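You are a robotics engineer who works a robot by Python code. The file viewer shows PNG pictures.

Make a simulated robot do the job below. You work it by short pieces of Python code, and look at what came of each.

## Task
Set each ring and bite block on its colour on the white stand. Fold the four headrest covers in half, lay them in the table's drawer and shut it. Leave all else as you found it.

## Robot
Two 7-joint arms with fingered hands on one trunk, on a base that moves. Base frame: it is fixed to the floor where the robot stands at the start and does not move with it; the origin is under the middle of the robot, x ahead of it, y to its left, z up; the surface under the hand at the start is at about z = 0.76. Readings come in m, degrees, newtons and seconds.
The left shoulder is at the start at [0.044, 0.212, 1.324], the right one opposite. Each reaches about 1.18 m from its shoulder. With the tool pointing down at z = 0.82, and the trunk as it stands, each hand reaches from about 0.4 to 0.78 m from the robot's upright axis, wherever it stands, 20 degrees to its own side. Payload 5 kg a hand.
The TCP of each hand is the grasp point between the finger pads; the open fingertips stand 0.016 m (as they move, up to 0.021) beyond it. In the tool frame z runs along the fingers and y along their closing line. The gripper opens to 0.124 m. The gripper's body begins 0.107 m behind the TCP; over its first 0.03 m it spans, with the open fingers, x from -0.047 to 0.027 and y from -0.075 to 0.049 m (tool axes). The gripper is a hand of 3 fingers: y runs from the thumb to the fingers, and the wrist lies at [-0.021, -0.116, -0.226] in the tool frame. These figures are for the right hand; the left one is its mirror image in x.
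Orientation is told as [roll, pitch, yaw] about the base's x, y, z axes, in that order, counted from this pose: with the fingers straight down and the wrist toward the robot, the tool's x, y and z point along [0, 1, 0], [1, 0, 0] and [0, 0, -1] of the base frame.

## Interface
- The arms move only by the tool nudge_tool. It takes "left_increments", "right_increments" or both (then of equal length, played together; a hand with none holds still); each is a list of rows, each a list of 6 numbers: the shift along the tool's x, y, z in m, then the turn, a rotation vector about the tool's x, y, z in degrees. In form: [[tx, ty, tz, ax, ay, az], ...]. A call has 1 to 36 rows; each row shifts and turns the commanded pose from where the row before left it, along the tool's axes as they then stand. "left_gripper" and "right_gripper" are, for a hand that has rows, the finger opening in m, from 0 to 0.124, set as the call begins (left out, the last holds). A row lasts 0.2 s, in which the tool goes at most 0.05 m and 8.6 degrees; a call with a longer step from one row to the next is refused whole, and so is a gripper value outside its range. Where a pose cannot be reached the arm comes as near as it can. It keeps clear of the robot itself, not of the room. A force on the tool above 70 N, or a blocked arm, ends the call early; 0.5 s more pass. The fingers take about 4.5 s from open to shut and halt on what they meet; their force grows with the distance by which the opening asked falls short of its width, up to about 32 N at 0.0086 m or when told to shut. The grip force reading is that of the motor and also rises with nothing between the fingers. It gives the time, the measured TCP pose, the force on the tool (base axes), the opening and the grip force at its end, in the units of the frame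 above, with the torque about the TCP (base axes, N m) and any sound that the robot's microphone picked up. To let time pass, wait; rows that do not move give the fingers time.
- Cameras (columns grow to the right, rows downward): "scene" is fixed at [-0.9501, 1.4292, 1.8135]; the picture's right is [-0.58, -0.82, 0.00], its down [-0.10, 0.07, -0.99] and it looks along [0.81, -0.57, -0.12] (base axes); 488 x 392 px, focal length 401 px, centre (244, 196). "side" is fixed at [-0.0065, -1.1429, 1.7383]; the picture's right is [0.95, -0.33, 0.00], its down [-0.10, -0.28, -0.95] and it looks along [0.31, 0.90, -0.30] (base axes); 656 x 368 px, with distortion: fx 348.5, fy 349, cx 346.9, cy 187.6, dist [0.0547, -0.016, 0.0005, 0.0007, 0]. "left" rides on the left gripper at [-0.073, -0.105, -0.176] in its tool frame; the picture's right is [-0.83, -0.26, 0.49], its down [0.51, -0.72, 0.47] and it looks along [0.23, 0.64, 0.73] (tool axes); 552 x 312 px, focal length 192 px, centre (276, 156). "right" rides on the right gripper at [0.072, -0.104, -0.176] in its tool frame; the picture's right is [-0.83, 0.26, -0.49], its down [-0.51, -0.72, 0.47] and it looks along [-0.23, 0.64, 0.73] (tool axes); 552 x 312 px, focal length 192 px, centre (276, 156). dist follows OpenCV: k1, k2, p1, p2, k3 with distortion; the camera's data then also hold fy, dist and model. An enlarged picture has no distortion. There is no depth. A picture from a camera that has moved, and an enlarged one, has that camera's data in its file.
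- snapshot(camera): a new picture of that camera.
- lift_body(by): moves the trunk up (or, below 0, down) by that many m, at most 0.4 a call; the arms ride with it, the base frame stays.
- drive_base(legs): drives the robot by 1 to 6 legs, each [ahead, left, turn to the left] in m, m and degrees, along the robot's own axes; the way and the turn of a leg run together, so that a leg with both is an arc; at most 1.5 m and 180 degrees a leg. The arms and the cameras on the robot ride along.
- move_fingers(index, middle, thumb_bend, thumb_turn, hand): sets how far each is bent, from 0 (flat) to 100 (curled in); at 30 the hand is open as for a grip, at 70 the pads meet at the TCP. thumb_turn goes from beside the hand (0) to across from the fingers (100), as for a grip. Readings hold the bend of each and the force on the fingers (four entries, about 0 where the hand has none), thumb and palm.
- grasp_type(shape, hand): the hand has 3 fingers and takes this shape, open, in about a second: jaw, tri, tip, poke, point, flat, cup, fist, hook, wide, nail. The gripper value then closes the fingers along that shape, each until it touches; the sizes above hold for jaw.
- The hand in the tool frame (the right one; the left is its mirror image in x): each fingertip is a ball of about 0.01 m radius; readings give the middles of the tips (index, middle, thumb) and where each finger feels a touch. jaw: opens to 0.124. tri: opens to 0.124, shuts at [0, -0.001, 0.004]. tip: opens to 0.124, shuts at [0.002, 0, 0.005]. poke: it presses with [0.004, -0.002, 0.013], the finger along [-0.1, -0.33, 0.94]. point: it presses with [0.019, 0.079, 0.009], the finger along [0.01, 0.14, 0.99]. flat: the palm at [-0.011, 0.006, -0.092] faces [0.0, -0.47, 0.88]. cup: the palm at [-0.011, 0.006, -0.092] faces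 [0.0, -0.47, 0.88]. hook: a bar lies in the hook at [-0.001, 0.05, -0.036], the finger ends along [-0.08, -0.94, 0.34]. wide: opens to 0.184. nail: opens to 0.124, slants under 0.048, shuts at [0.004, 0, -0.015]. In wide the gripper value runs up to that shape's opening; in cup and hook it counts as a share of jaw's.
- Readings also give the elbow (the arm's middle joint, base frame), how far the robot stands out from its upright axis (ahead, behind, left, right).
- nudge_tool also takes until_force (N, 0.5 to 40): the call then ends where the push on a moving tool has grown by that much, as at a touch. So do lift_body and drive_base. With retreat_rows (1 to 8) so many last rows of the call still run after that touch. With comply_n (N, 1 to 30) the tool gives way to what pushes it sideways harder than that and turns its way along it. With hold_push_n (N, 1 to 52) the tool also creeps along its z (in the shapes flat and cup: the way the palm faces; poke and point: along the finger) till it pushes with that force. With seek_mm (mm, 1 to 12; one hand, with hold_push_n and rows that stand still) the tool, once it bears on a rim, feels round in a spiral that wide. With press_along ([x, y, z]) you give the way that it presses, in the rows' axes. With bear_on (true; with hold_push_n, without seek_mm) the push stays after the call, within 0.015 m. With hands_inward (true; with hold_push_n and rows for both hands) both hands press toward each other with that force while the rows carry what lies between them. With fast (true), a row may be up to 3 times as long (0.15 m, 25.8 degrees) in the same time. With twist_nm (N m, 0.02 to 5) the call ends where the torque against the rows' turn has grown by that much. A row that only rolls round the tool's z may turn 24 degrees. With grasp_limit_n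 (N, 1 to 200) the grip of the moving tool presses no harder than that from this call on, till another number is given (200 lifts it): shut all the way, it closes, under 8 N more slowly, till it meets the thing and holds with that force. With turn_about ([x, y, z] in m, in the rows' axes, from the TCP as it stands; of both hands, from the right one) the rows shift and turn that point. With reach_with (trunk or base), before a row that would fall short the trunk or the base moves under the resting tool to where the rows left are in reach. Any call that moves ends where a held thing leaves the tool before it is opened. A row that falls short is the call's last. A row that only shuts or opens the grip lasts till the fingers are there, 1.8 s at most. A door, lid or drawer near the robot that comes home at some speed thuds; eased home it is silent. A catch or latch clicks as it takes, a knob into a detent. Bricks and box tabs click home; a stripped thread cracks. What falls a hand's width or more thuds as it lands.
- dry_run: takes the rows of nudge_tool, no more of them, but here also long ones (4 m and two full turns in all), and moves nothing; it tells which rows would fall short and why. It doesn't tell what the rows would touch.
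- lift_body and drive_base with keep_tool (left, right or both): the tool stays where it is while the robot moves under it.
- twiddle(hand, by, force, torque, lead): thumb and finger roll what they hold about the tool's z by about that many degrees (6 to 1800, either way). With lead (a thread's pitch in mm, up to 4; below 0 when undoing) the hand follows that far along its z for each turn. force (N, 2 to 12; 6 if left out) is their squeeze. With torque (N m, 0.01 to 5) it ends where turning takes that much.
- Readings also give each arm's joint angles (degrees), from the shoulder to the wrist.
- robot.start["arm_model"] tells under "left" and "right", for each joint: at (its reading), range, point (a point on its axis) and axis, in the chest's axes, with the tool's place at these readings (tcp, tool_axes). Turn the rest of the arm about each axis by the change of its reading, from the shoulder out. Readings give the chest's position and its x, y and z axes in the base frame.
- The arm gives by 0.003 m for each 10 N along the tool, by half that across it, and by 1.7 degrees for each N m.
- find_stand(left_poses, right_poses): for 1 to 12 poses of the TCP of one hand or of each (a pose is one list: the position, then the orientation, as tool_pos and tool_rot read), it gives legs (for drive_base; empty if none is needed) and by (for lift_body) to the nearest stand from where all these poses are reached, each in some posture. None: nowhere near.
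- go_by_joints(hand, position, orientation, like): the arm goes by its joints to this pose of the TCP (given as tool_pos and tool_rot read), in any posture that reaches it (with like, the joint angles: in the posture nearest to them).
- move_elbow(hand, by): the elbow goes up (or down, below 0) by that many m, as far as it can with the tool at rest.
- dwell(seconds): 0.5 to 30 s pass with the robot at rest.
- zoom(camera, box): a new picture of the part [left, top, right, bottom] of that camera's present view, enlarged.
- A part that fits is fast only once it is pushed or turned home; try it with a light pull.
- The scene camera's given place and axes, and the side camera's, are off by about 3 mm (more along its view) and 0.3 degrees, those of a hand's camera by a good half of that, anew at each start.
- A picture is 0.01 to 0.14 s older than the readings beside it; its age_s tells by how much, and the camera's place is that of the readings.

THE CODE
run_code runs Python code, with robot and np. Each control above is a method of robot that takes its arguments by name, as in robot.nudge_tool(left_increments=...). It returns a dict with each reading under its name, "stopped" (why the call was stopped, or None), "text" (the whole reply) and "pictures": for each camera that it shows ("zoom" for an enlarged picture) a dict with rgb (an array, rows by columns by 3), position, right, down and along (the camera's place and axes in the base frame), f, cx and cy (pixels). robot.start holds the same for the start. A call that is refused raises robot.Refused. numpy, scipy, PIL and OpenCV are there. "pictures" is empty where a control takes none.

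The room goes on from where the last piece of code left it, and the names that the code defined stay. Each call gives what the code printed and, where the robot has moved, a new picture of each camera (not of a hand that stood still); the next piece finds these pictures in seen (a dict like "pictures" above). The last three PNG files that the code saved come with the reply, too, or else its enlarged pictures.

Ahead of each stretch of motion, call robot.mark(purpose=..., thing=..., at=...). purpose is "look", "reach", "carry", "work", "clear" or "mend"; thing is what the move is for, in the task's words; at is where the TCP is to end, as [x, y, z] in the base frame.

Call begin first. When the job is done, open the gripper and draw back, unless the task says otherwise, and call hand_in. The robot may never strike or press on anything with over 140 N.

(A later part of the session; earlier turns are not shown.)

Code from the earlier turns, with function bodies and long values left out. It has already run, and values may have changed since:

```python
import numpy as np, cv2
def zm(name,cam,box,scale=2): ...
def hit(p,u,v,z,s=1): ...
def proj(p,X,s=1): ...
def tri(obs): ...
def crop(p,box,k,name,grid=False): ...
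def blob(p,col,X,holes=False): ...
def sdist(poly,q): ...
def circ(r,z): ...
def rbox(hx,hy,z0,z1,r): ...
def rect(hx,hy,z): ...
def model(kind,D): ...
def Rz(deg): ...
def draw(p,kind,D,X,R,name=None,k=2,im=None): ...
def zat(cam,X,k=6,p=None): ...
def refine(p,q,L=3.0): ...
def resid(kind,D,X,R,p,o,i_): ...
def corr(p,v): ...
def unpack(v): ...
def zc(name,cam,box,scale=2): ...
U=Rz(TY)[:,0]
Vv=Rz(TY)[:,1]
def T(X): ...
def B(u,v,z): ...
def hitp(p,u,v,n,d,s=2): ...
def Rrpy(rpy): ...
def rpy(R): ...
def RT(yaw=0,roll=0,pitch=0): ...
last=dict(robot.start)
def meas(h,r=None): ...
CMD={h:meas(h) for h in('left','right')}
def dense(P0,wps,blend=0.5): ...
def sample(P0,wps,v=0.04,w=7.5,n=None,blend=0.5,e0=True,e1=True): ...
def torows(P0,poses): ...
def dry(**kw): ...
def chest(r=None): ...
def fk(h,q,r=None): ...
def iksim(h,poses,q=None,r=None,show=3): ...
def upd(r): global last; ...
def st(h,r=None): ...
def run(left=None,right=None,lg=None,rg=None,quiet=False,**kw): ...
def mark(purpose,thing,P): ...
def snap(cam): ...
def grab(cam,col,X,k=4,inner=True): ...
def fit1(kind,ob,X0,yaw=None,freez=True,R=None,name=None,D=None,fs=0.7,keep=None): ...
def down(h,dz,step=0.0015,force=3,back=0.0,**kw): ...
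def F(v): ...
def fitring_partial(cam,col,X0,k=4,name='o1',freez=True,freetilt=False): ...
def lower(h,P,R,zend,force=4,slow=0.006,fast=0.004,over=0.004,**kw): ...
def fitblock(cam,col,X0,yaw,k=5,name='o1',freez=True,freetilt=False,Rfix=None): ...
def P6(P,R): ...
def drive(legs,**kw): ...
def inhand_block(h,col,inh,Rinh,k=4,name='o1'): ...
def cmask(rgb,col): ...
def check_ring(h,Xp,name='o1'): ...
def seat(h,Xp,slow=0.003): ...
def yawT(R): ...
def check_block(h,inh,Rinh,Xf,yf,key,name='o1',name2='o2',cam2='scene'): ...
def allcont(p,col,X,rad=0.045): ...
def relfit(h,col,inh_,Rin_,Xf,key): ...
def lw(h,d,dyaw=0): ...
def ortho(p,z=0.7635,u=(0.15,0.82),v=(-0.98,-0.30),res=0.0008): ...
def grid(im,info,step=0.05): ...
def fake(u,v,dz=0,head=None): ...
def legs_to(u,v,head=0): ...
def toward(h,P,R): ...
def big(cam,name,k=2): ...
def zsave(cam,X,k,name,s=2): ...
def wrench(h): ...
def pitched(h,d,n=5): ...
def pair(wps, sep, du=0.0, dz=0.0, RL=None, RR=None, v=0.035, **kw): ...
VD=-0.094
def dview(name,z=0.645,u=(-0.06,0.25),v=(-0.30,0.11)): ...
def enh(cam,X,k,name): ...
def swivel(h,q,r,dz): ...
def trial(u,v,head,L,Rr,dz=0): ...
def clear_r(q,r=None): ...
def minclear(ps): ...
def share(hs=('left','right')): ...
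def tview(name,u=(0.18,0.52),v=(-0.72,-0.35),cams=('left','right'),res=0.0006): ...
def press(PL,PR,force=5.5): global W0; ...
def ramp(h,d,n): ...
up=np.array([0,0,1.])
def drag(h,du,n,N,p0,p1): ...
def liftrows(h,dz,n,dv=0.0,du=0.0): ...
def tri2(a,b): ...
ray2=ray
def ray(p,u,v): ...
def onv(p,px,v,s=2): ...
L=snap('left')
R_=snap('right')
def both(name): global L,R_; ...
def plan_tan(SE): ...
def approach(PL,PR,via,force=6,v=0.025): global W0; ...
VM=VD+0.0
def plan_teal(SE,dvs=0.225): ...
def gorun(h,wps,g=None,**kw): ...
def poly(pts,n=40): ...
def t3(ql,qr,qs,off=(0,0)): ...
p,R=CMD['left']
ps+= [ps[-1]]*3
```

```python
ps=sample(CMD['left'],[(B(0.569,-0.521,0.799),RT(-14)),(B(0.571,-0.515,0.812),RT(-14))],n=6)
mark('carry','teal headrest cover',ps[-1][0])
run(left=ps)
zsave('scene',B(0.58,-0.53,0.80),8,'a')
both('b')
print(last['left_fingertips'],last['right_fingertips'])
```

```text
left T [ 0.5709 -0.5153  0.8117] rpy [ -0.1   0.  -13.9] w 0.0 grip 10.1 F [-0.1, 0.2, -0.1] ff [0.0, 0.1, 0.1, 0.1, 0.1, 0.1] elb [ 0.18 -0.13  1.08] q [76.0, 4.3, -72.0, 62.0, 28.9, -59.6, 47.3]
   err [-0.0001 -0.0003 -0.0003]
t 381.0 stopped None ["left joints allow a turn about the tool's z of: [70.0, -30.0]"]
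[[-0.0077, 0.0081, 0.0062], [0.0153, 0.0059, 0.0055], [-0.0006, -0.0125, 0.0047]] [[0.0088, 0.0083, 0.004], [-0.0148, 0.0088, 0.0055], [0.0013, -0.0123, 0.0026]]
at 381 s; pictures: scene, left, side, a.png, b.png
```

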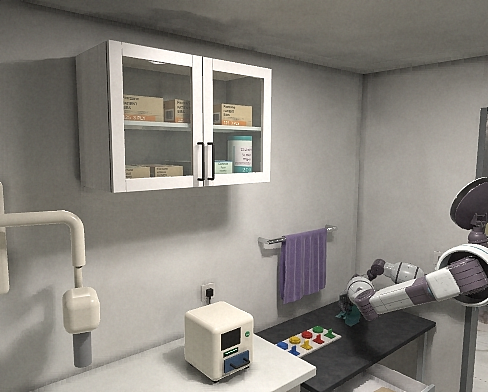

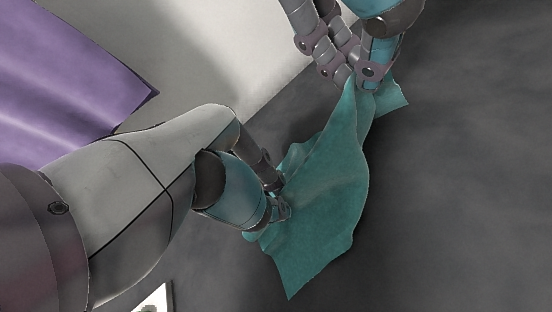

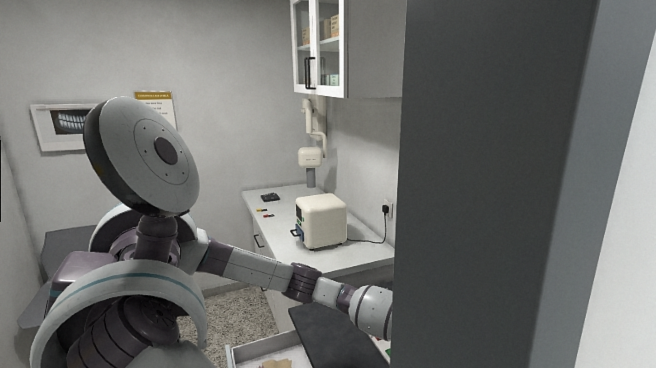

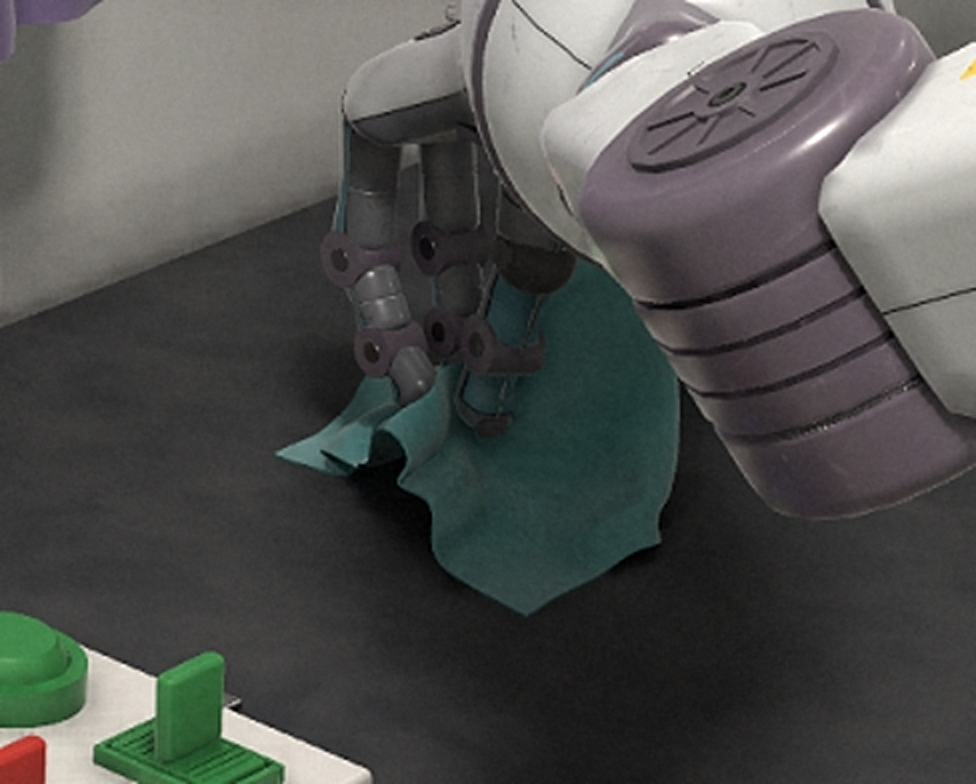

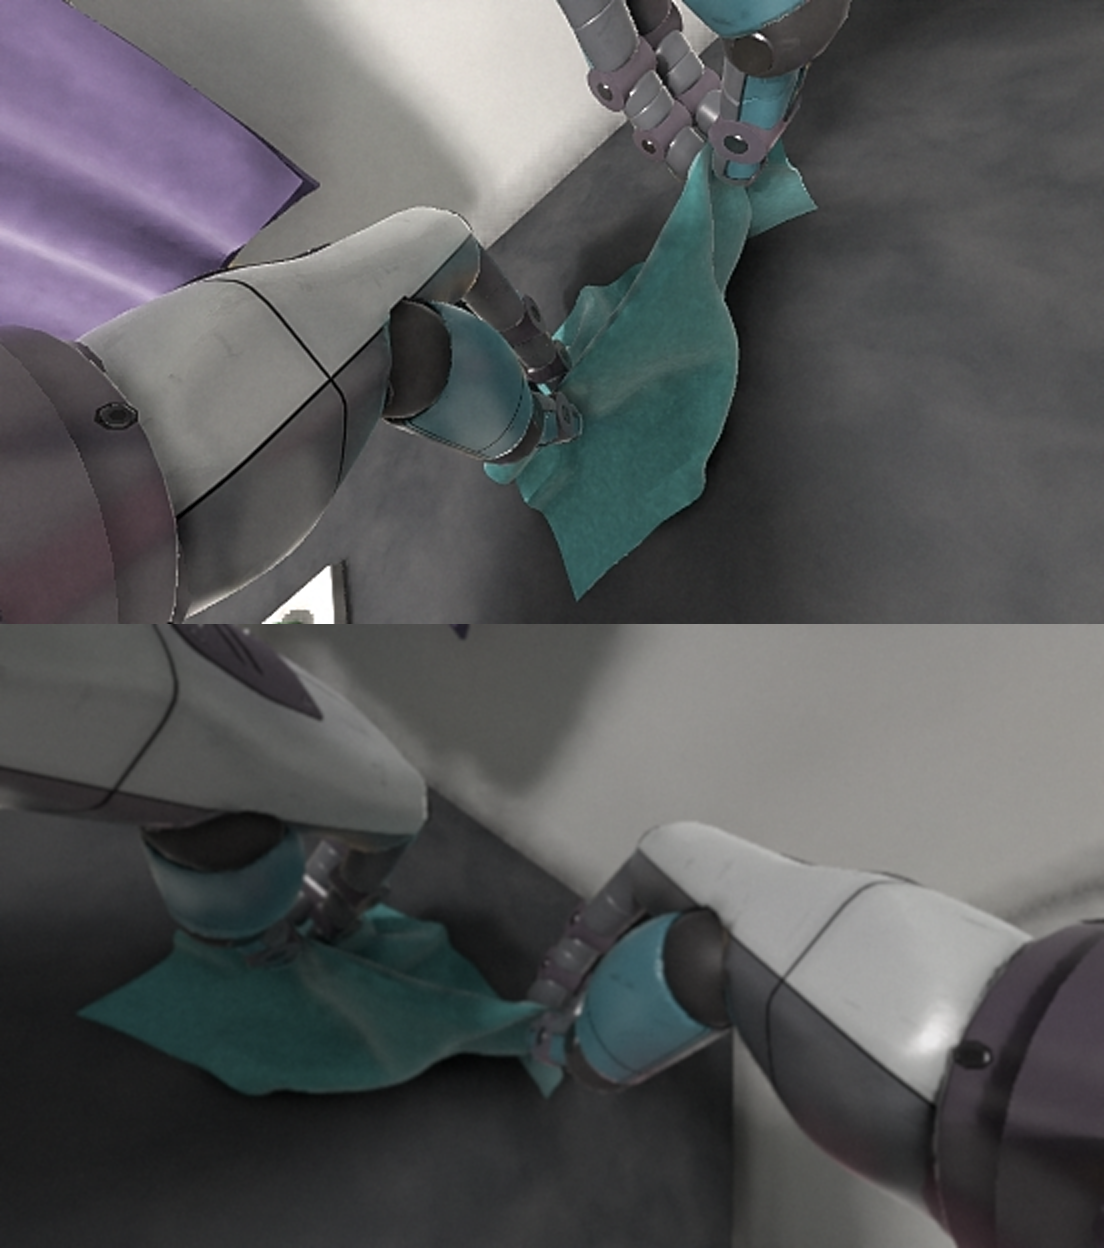

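```python
for yl,yr in((-14,12),(-14,8),(-10,8)):
    P=pair([(0.572,-0.578,0.875),(0.56,-0.55,0.925)],0.157,RL=RT(yl),RR=RT(yr),v=0.022)
    d=[np.linalg.norm(a[0]-b[0]) for a,b in zip(P['left'],P['right'])]
    print(yl,yr,len(d),np.round(d,3)); print(dry(**P)['text'][:300]); minclear(P['right'])
```

```text
-14 12 7 [0.153 0.154 0.156 0.157 0.157 0.157 0.157]
every row is in reach
left fingertips at the last pose, as now bent (base frame): [[0.607, -0.428, 0.919], [0.608, -0.405, 0.919], [0.588, -0.417, 0.92]]
right fingertips at the last pose, as now bent (base frame): [[0.62, -0.564, 0.922], [0.627, -0.587, 0.921], [0.602, -0.577, 0.923]]
wall clearance 0.037 elbow [ 0.05 -0.83  1.05]
-14 8 7 [0.153 0.154 0.156 0.157 0.157 0.157 0.157]
every row is in reach
left fingertips at the last pose, as now bent (base frame): [[0.607, -0.428, 0.919], [0.608, -0.405, 0.919], [0.588, -0.417, 0.92]]
right fingertips at the last pose, as now bent (base frame): [[0.621, -0.564, 0.922], [0.626, -0.588, 0.921], [0.602, -0.577, 0.923]]
wall clearance 0.04 elbow [ 0.05 -0.83  1.05]
-10 8 7 [0.153 0.154 0.156 0.157 0.157 0.157 0.157]
every row is in reach
left fingertips at the last pose, as now bent (base frame): [[0.607, -0.428, 0.919], [0.607, -0.405, 0.919], [0.588, -0.418, 0.92]]
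right fingertips at the last pose, as now bent (base frame): [[0.621, -0.564, 0.922], [0.626, -0.588, 0.921], [0.602, -0.577, 0.923]]
wall clearance 0.04 elbow [ 0.05 -0.83  1.05]
at 381 s; pictures: scene, side
```

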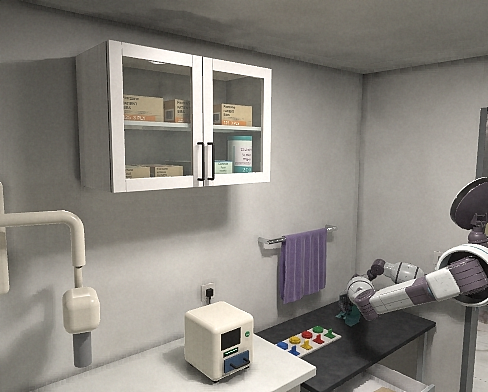

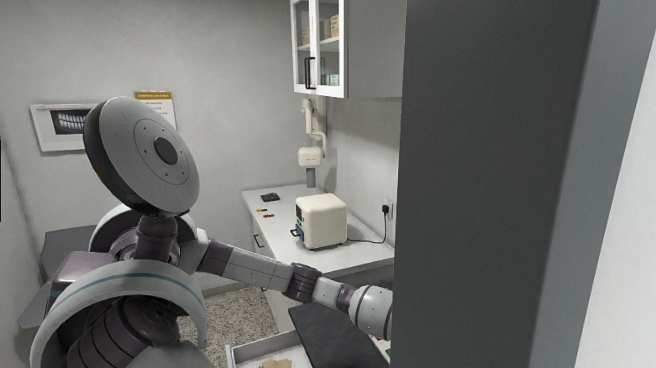

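```python
P=pair([(0.572,-0.578,0.875),(0.56,-0.55,0.925)],0.157,RL=RT(-14),RR=RT(11),n=11)
mark('carry','teal headrest cover',P['left'][-1][0])
run(**P)
zsave('scene',B(0.56,-0.53,0.86),6,'a')
both('b')
print(last['left_fingertips'],last['right_fingertips'])
```

```text
left T [ 0.5596 -0.4717  0.9249] rpy [ -0.1  -0.1 -13.9] w 0.0 grip 10.2 F [0.0, 0.2, -0.4] ff [0.1, 0.0, 0.0, 0.0, 0.0, 0.0] elb [ 0.19 -0.07  1.11] q [79.8, 11.8, -68.4, 76.7, 33.5, -70.4, 46.6]
   err [-0.0004 -0.0002 -0.0001]
right T [ 0.5597 -0.6283  0.9252] rpy [ 0.   0.2 10.9] w 0.0046 grip 9.9 F [0.0, 0.0, -0.7] ff [0.1, 0.1, 0.1, 0.0, 0.1, 0.0] elb [ 0.05 -0.83  1.05] q [59.7, 37.4, -33.8, 87.2, 41.7, -70.1, 14.9]
   err [-0.0003  0.0002  0.0002]
t 383.7 stopped None ["left joints allow a turn about the tool's z of: [100.0, -60.0]", "right joints allow a turn about the tool's z of: [50.0, -130.0]"]
[[-0.0077, 0.0081, 0.0062], [0.0153, 0.0059, 0.0055], [-0.0006, -0.0125, 0.0047]] [[0.0088, 0.0083, 0.004], [-0.0148, 0.0088, 0.0055], [0.0013, -0.0123, 0.0026]]
at 384 s; pictures: scene, right, left, side, a.png, b.png
```

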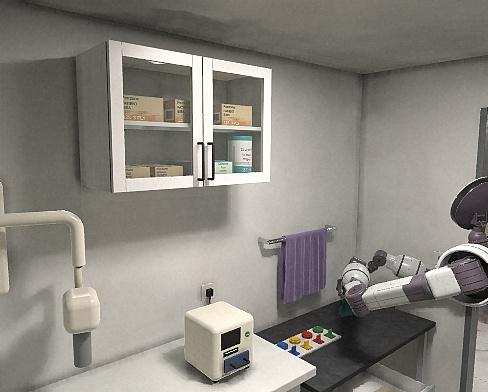

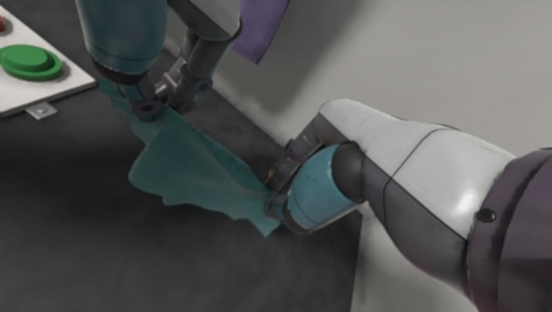

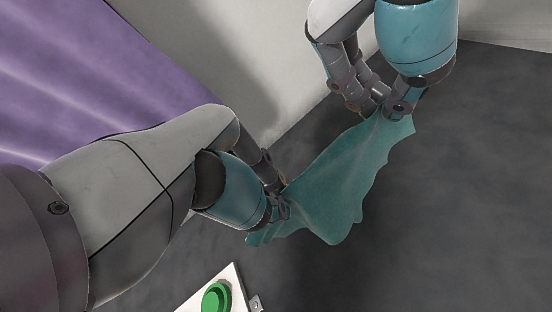

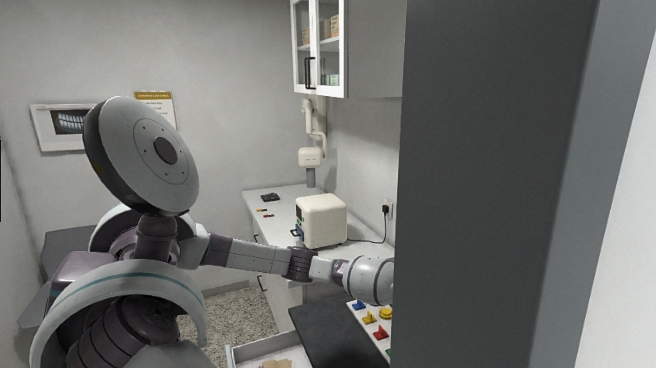

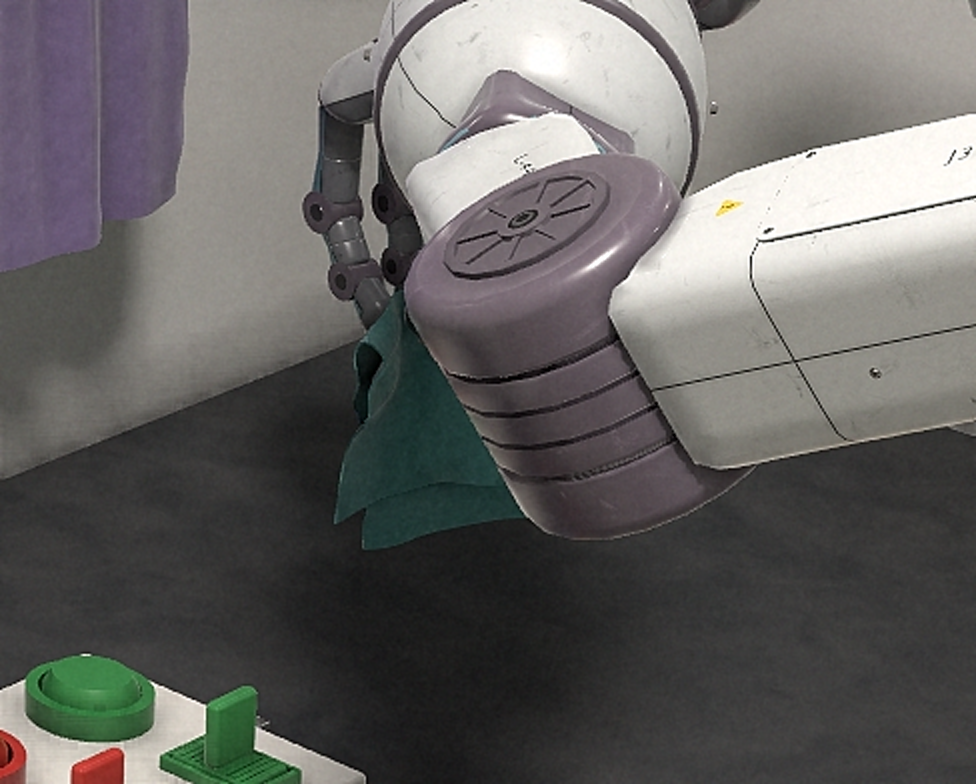

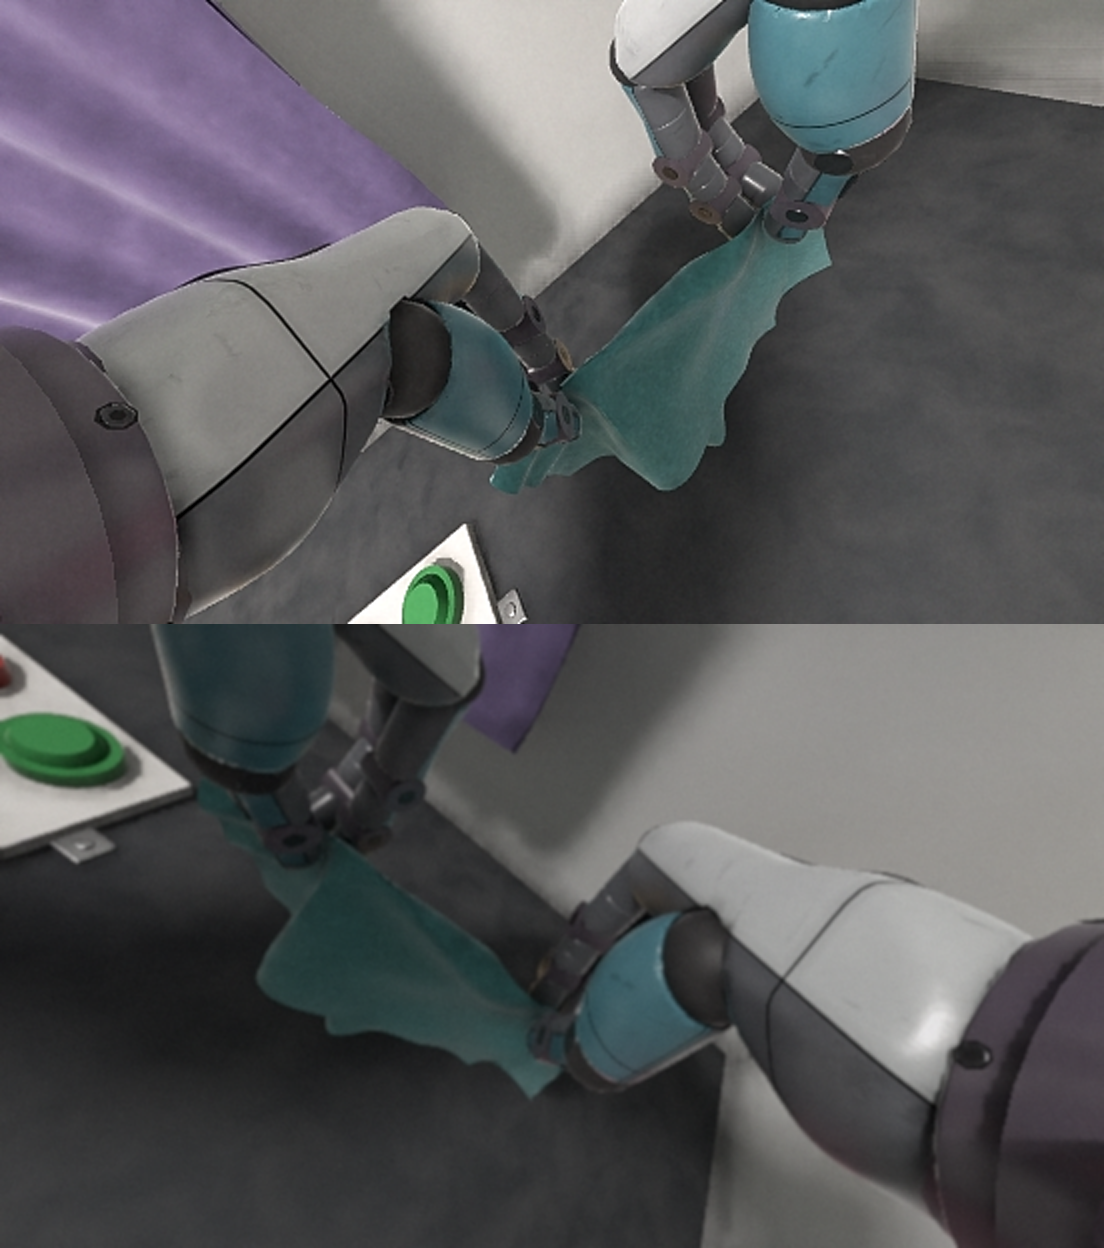

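```python
mark('carry','teal headrest cover',B(0.33,-0.422,0.925))
drive(legs_to(-0.51,-0.295,0))
print(T(np.array(list(last['robot x, y, heading'][:2])+[0])))
zsave('scene',B(0.33,-0.5,0.86),6,'a')
both('b')
zsave('side',B(0.1,-0.1,0.70),4,'c')
print(VD,VM)
```

```text
left T [ 0.3288 -0.418   0.9242] rpy [ -0.1   0.  -13.7] w 0.0 grip 10.7 F [-0.1, 0.0, 0.1] ff [0.1, 0.0, 0.0, 0.1, 0.0, 0.0] elb [-0.04 -0.02  1.11] q [79.8, 11.8, -68.4, 76.7, 33.5, -70.4, 46.6]
right T [ 0.3293 -0.5742  0.9243] rpy [ 0.   0.2 11.1] w 0.0046 grip 9.9 F [-0.6, -0.4, 0.0] ff [0.0, 0.0, 0.1, 0.0, 0.0, 0.1] elb [-0.18 -0.78  1.05] q [59.7, 37.3, -33.8, 87.1, 41.7, -70.1, 14.9]
None [-0.4823, -0.3382, 5.2] [0.9, 0.26, 0.36, 0.58] 386.7
[-0.511  -0.2931  0.    ]
-0.094 -0.094
at 388 s; pictures: scene, right, left, side, a.png, b.png, c.png
```

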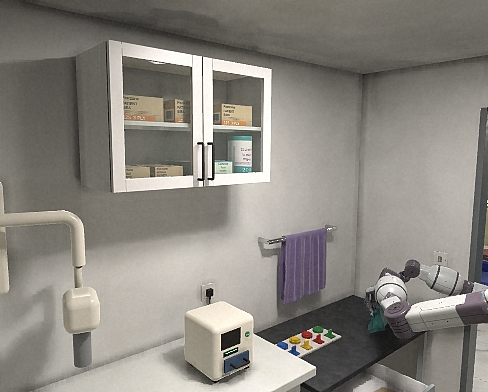

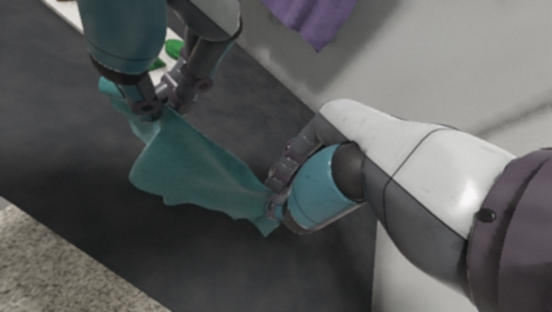

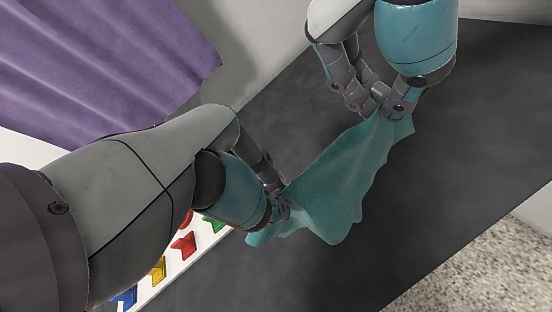

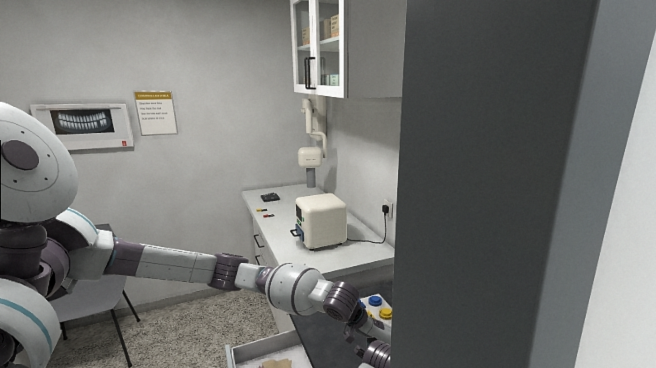

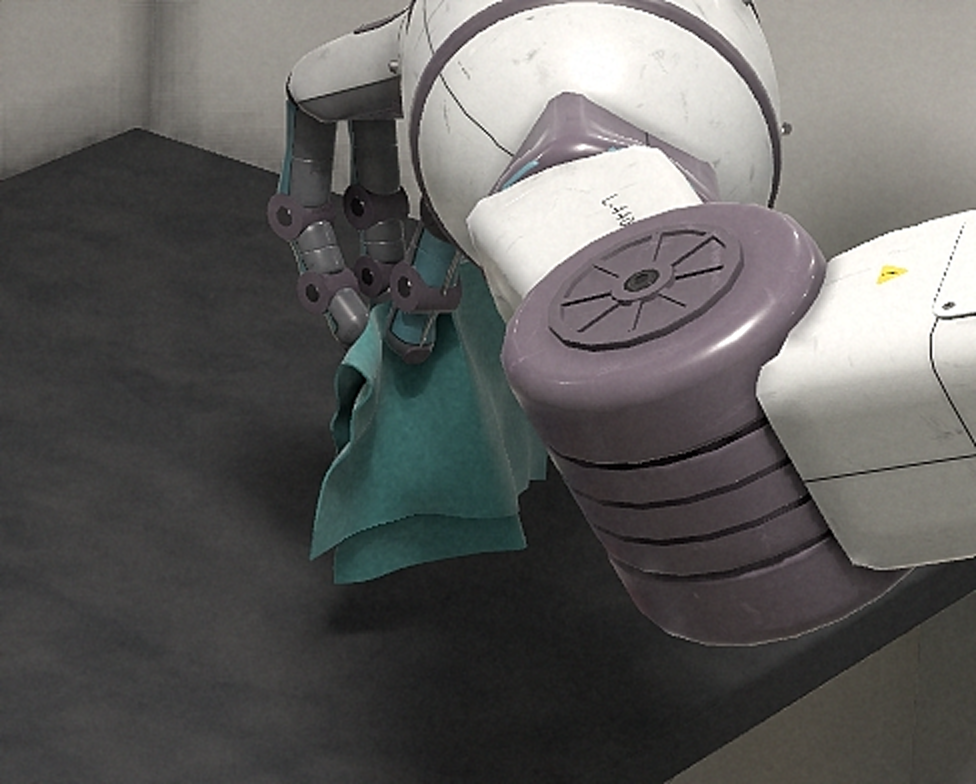

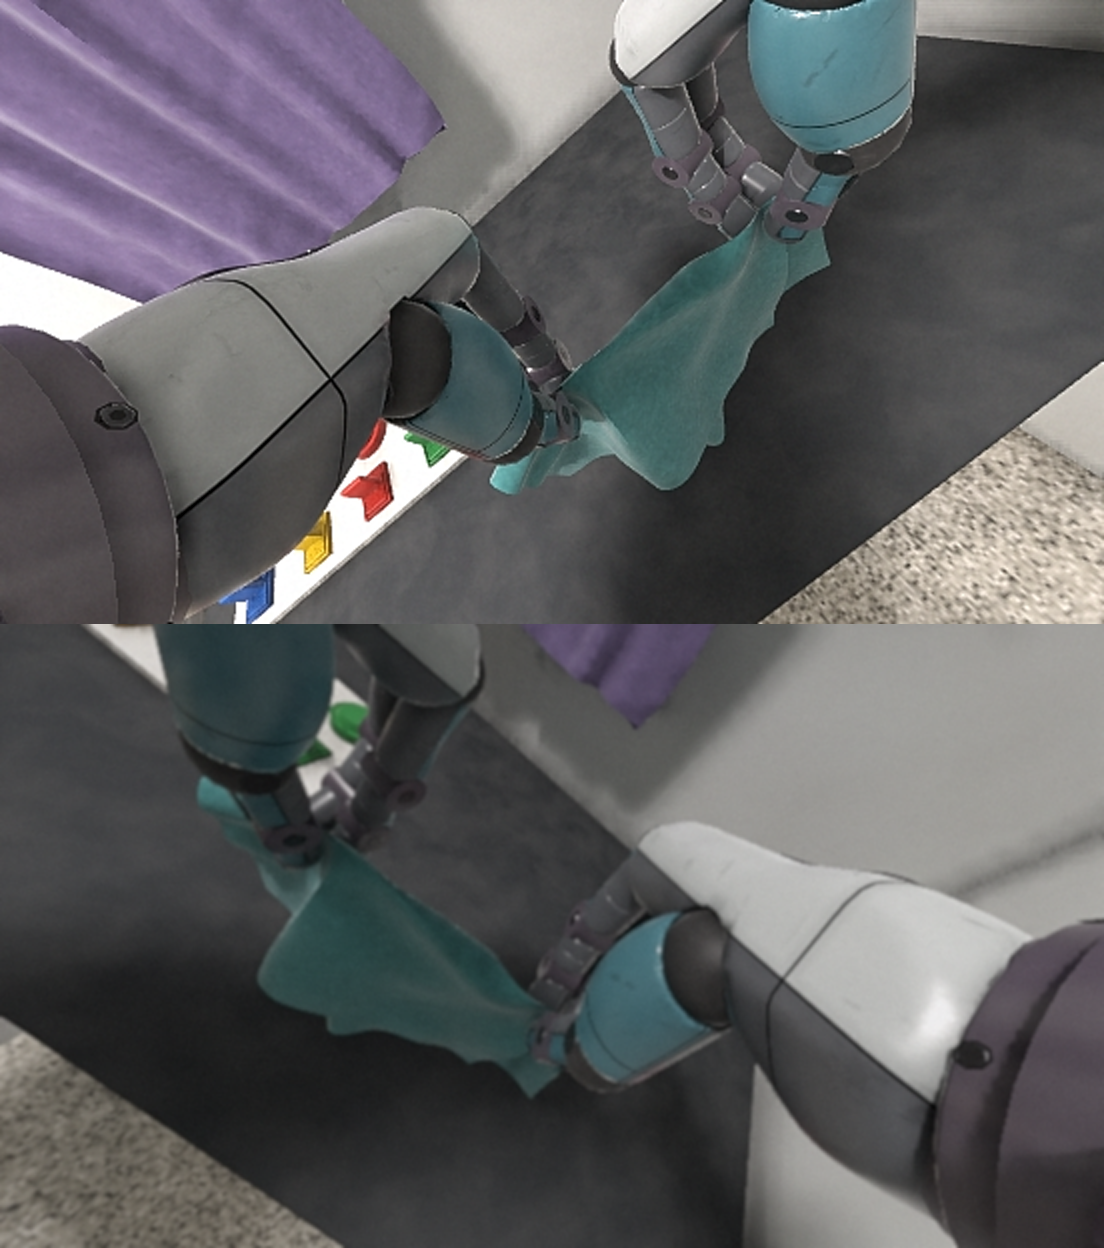

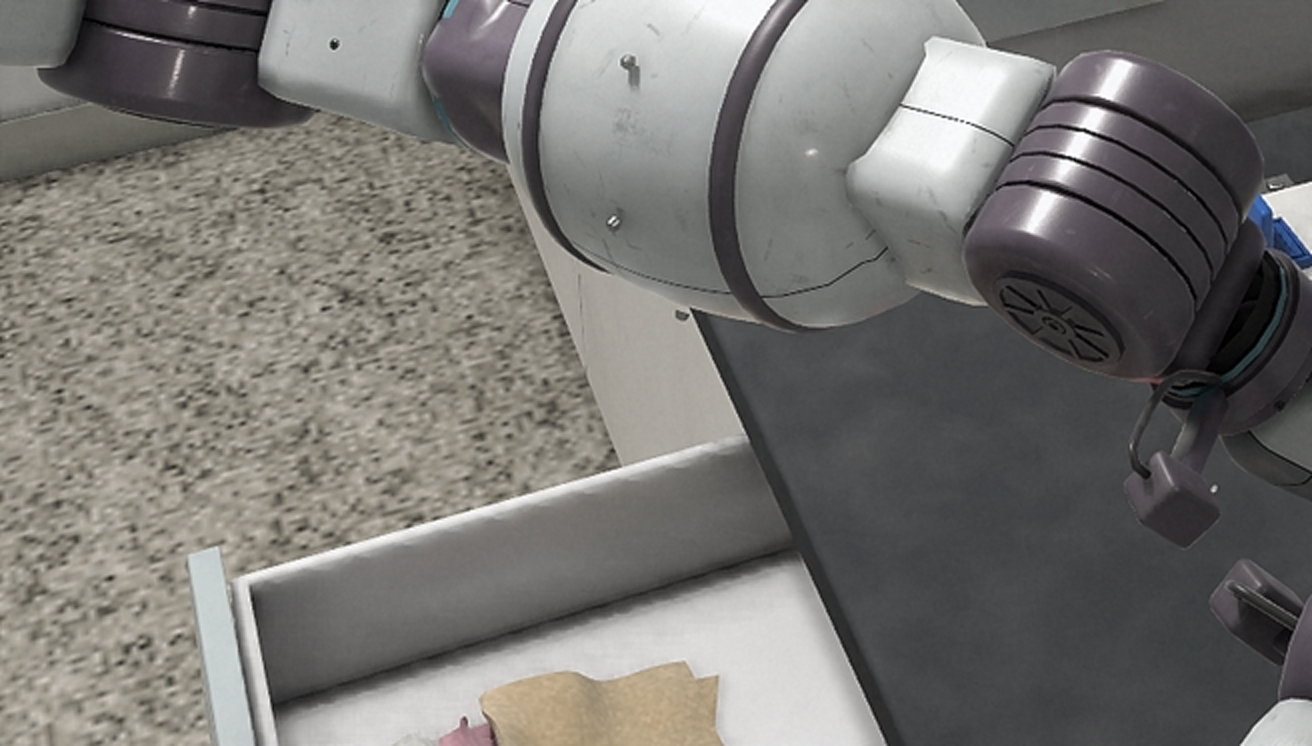

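```python
VM=-0.098
RL,RR=RT(-14),RT(11)
P=pair([(0.27,-0.32,0.93),(0.14,VM-0.03,0.925,-1),(0.03,VM,0.89,-3),(0.014,VM,0.835,-3)],0.157,RL=RL,RR=RR,v=0.032)
print(len(P['left'])); print(dry(**P)['text'][:900]); minclear(P['right'])
for h in P:
    q=iksim(h,P[h],show=0); print(h,np.round(q,1),T(fk(h,q)[2][3]).round(2),[j['range'] for j in robot.start['arm_model'][h]['joints']] if 'joints' in robot.start['arm_model'][h] else robot.start['arm_model'][h].keys())
```

```text
21
every row is in reach
left fingertips at the last pose, as now bent (base frame): [[0.023, -0.027, 0.829], [0.024, -0.004, 0.829], [0.004, -0.016, 0.829]]
right fingertips at the last pose, as now bent (base frame): [[0.035, -0.164, 0.832], [0.042, -0.187, 0.832], [0.017, -0.177, 0.832]]
wall clearance 0.176 elbow [-0.25 -0.61  0.91]
left [ 48.4  72.2 -64.3 128.5  22.3 -50.1  58.4] [-0.37  0.36  1.18] dict_keys(['at', 'range', 'point', 'axis', 'slides', 'tcp', 'tool_axes'])
right [ 43.6  17.1 -62.  118.6  -1.5 -91.5  54.3] [-0.25 -0.61  0.91] dict_keys(['at', 'range', 'point', 'axis', 'slides', 'tcp', 'tool_axes'])
at 388 s; pictures: scene, side
```

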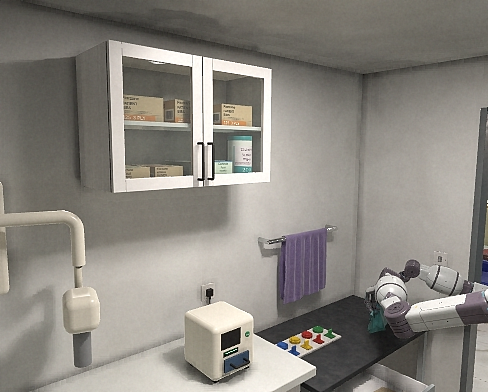

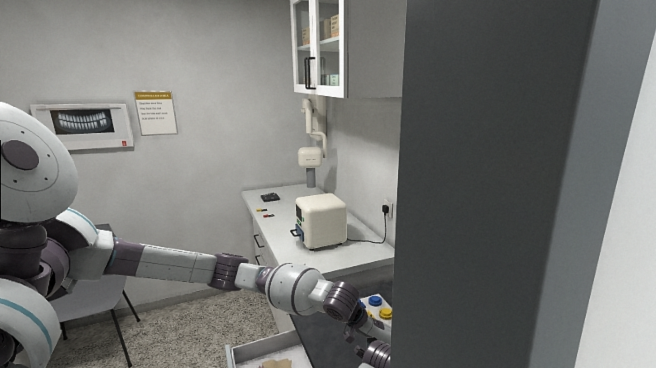

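```python
print(robot.start['arm_model']['right']['range'],robot.start['arm_model']['left']['range'])
for pit in(-3,-6):
    P=pair([(0.27,-0.32,0.93),(0.14,VM-0.03,0.915,pit/2),(0.035,VM,0.875,pit),(0.014,VM,0.83,pit),(0.014,VM,0.80,pit),(0.11,VM,0.70,0)],0.157,RL=RL,RR=RR,v=0.032)
    print(pit,len(P['left'])); print(dry(**P)['text'][:200])
    for h in P:
        q=np.array(last[h+'_joint angles'],float); Q=[]
        for x in P[h]: q=iksim(h,[x],q=q,show=0); Q.append(q.copy())
        Q=np.array(Q); print(h,Q.min(0).round(),Q.max(0).round())
```

```text
[[-66.0, 170.0], [-23.0, 147.0], [-147.0, 147.0], [2.0, 144.0], [-164.0, 164.0], [-115.0, 115.0], [-172.0, 172.0]] [[-66.0, 170.0], [-23.0, 147.0], [-147.0, 147.0], [2.0, 144.0], [-164.0, 164.0], [-115.0, 115.0], [-172.0, 172.0]]
-3 25
every row is in reach
left fingertips at the last pose, as now bent (base frame): [[0.118, -0.018, 0.694], [0.12, 0.005, 0.694], [0.099, -0.007, 0.695]]
right fingertips at the last pose, as now bent 
left [ 47.  13. -68.  79.  19. -72.  45.] [ 79.  72. -62. 129.  40. -42.  59.]
right [ 42.  15. -62.  88.  -3. -94.  16.] [ 59.  37. -34. 119.  41. -71.  55.]
-6 25
every row is in reach
left fingertips at the last pose, as now bent (base frame): [[0.118, -0.018, 0.694], [0.12, 0.005, 0.694], [0.1, -0.007, 0.695]]
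right fingertips at the last pose, as now bent (b
left [ 45.  13. -69.  79.  14. -72.  45.] [ 79.  73. -62. 129.  39. -41.  62.]
right [ 41.  15. -63.  88.  -6. -93.  16.] [ 59.  37. -34. 120.  41. -71.  56.]
at 388 s; pictures: scene, side
```

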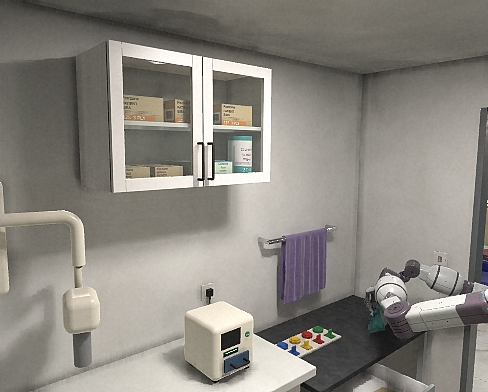

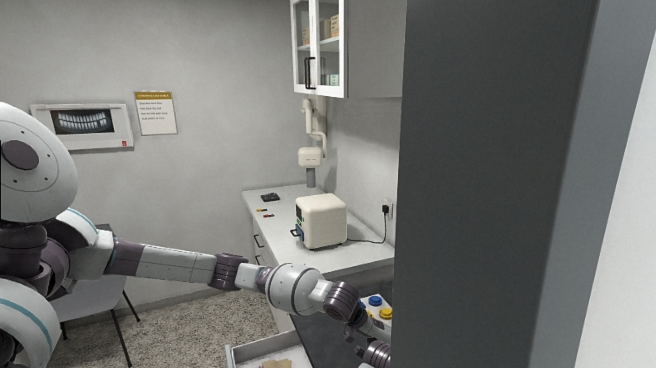

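```python
P=pair([(0.27,-0.32,0.93),(0.14,VM-0.03,0.925),(0.03,VM,0.89),(0.016,VM,0.83)],0.156,RL=RL,RR=RR,v=0.03)
mark('carry','teal headrest cover',P['left'][-1][0])
run(**P)
both('b')
zsave('side',B(0.05,-0.1,0.74),4,'c')
zsave('scene',B(0.05,-0.1,0.74),4,'a')
```

```text
left T [ 0.0157 -0.0198  0.83  ] rpy [ -0.1  -0.1 -14.1] w 0.0 grip 9.5 F [-0.1, 0.1, 0.1] ff [0.0, 0.0, 0.0, 0.1, 0.0, 0.0] elb [-0.36  0.36  1.18] q [49.0, 71.1, -63.7, 126.9, 27.3, -51.1, 55.0]
   err [-0.0003  0.0002  0.    ]
right T [ 0.0151 -0.1764  0.8304] rpy [-0.1  0.2 11. ] w 0.0046 grip 9.9 F [-0.4, 0.4, -0.1] ff [0.0, 0.0, 0.1, 0.0, 0.0, 0.0] elb [-0.25 -0.61  0.91] q [43.8, 16.4, -60.7, 117.2, 1.8, -92.3, 53.3]
   err [-0.0009 -0.0004  0.0004]
t 392.8 stopped None ["left joints allow a turn about the tool's z of: [220.0, -110.0]", "right joints allow a turn about the tool's z of: [60.0, -250.0]"]
at 394 s; pictures: scene, right, left, side, b.png, c.png, a.png
```

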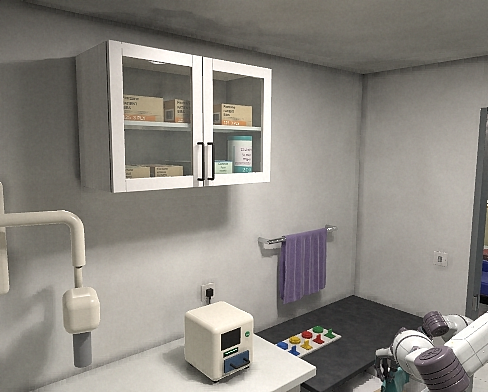

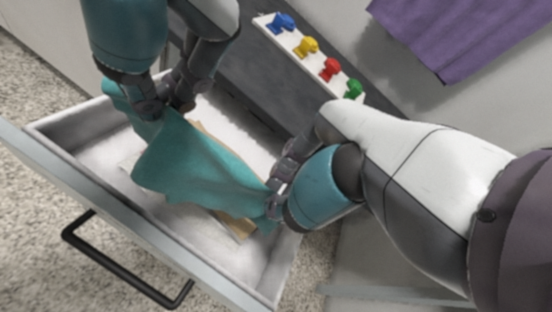

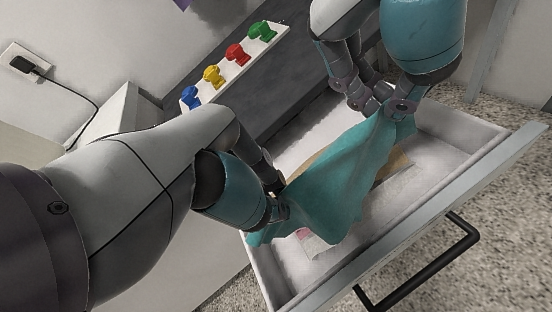

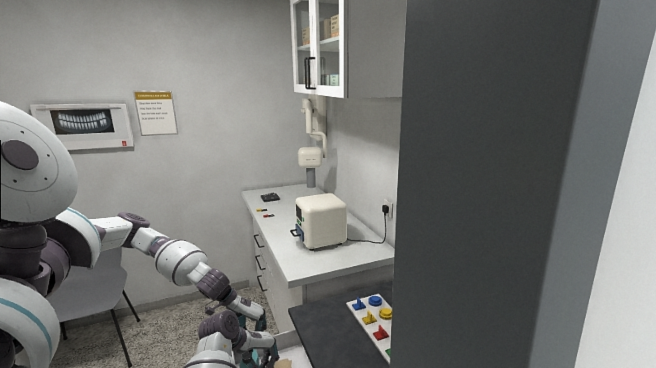

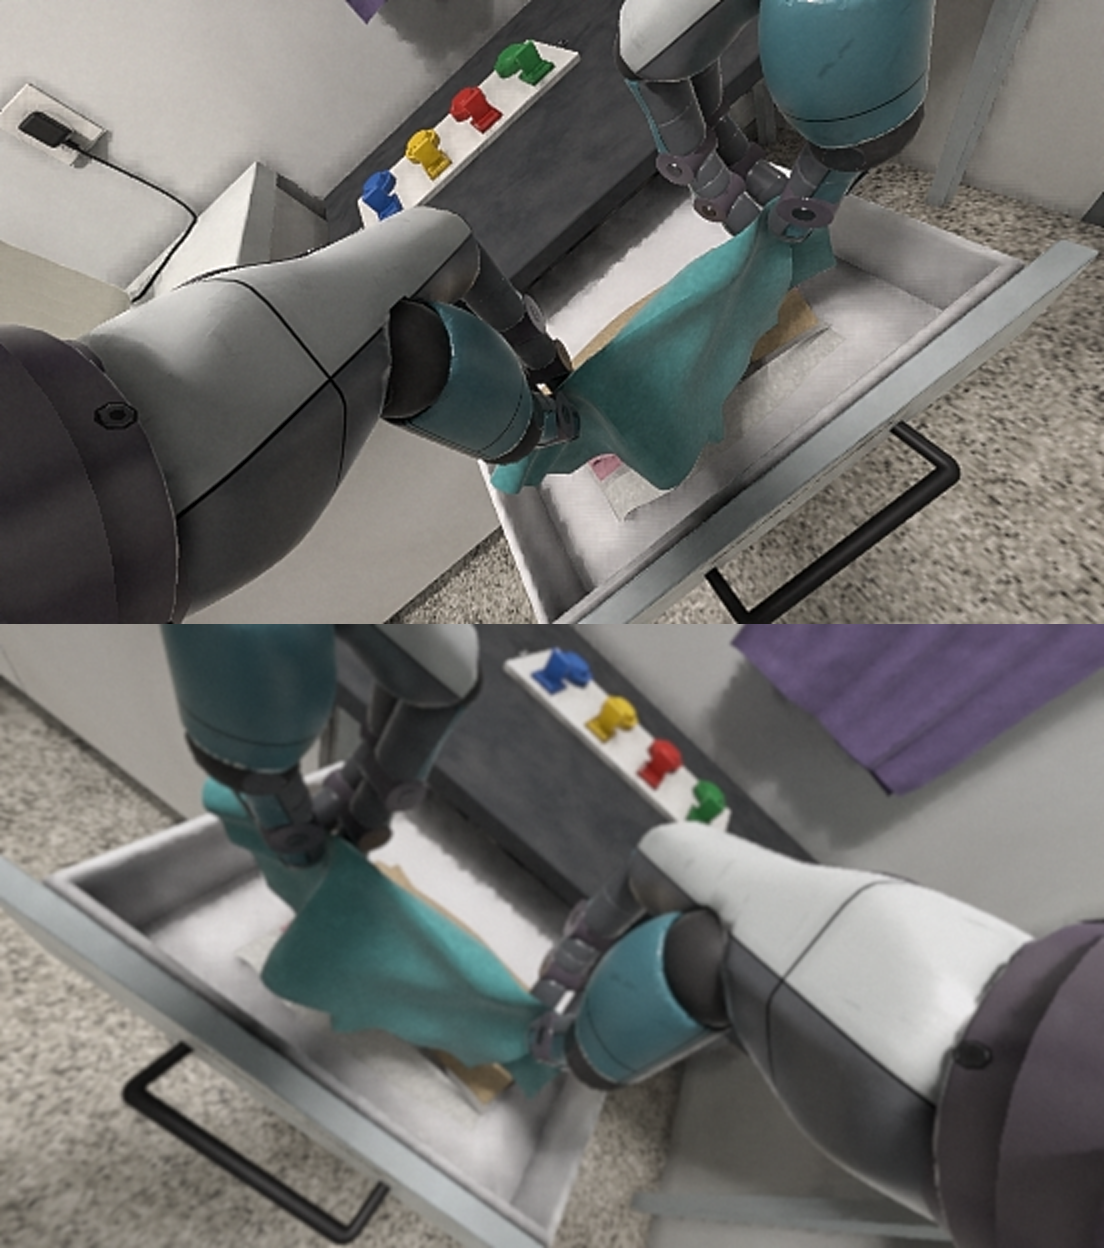

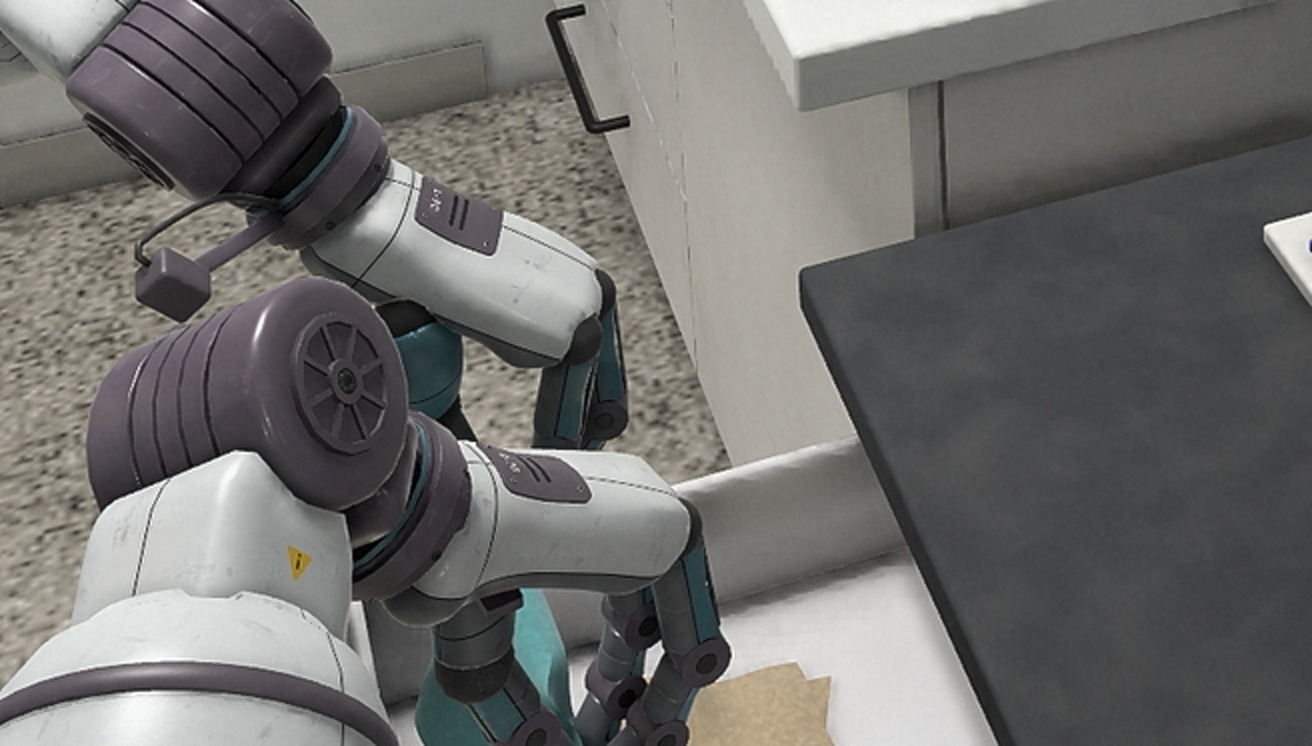

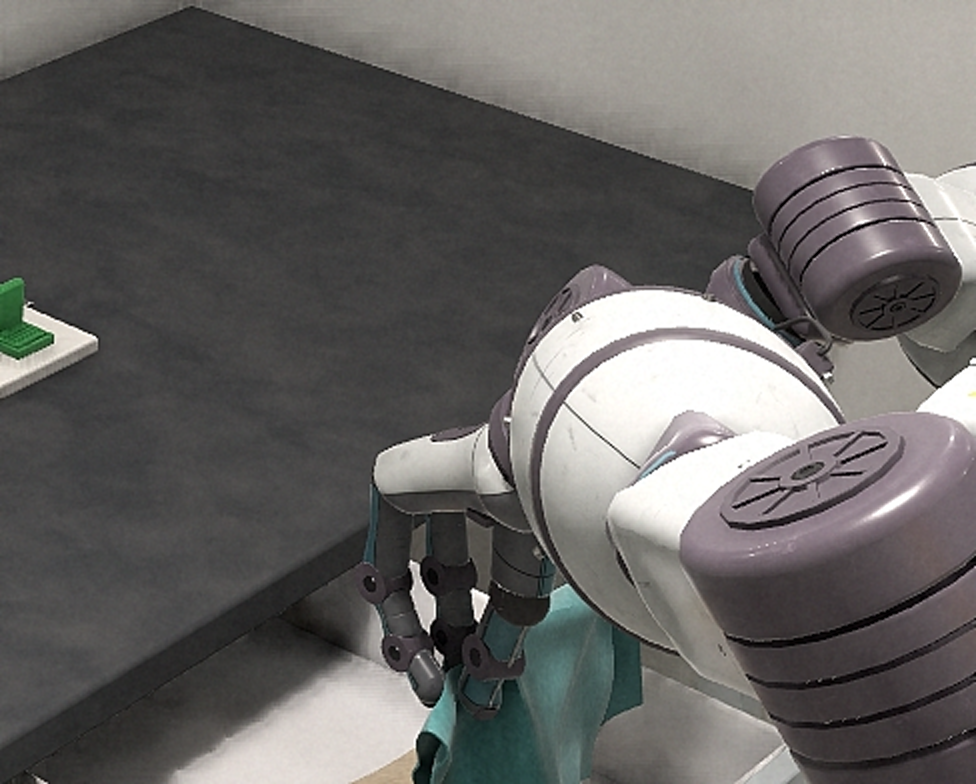

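```python
for a,b in [((670,488),(263,352)),((720,443),(330,408)),((835,267),(533,473)),((778,322),(470,440)),((555,474),(262,245)),((622,520),(240,335)),((845,340),(478,490))]:
    print(tri2(ray2(L,a),ray2(R_,b)))
```

```text
(array([-0.033, -0.027,  0.729]), np.float64(0.0037))
(array([-0.02 , -0.073,  0.677]), np.float64(0.0014))
(array([ 0.025, -0.235,  0.69 ]), np.float64(0.0073))
(array([ 0.022, -0.175,  0.68 ]), np.float64(0.0013))
(array([0.033, 0.045, 0.71 ]), np.float64(0.0004))
(array([0.009, 0.054, 0.574]), np.float64(0.0017))
(array([-0.003, -0.21 ,  0.644]), np.float64(0.0166))
at 394 s; pictures: none, as the robot has not moved
```

```python
P=pair([(0.016,VM,0.788),(0.055,VM,0.745),(0.108,VM,0.702)],0.156,RL=RL,RR=RR,v=0.015)
print(len(P['left']))
mark('work','teal headrest cover',P['left'][-1][0])
run(**P)
both('b'); dview('a',z=0.665)
zsave('side',B(0.08,-0.05,0.70),5,'c')
```

```text
13
left T [ 0.1077 -0.0199  0.702 ] rpy [ -0.1  -0.1 -14. ] w 0.0 grip 10.0 F [0.0, -0.2, 0.2] ff [0.0, 0.0, 0.0, 0.1, 0.0, 0.0] elb [-0.31  0.3   1.09] q [50.2, 57.5, -67.2, 103.8, 26.0, -41.8, 48.6]
   err [-0.0003  0.0001  0.    ]
right T [ 0.1071 -0.1761  0.7027] rpy [ 0.2 -0.1 11. ] w 0.0046 grip 10.2 F [0.0, 0.0, -0.5] ff [0.1, 0.1, 0.0, 0.0, 0.0, 0.0] elb [-0.24 -0.6   0.91] q [44.9, 14.8, -60.8, 95.2, 1.9, -71.9, 52.8]
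   err [-0.0009 -0.0001  0.0007]
t 397.2 stopped None ["left joints allow a turn about the tool's z of: [30.0, -90.0]", "right joints allow a turn about the tool's z of: [90.0, -220.0]"]
at 397 s; pictures: scene, right, left, side, b.png, a.png, c.png
```

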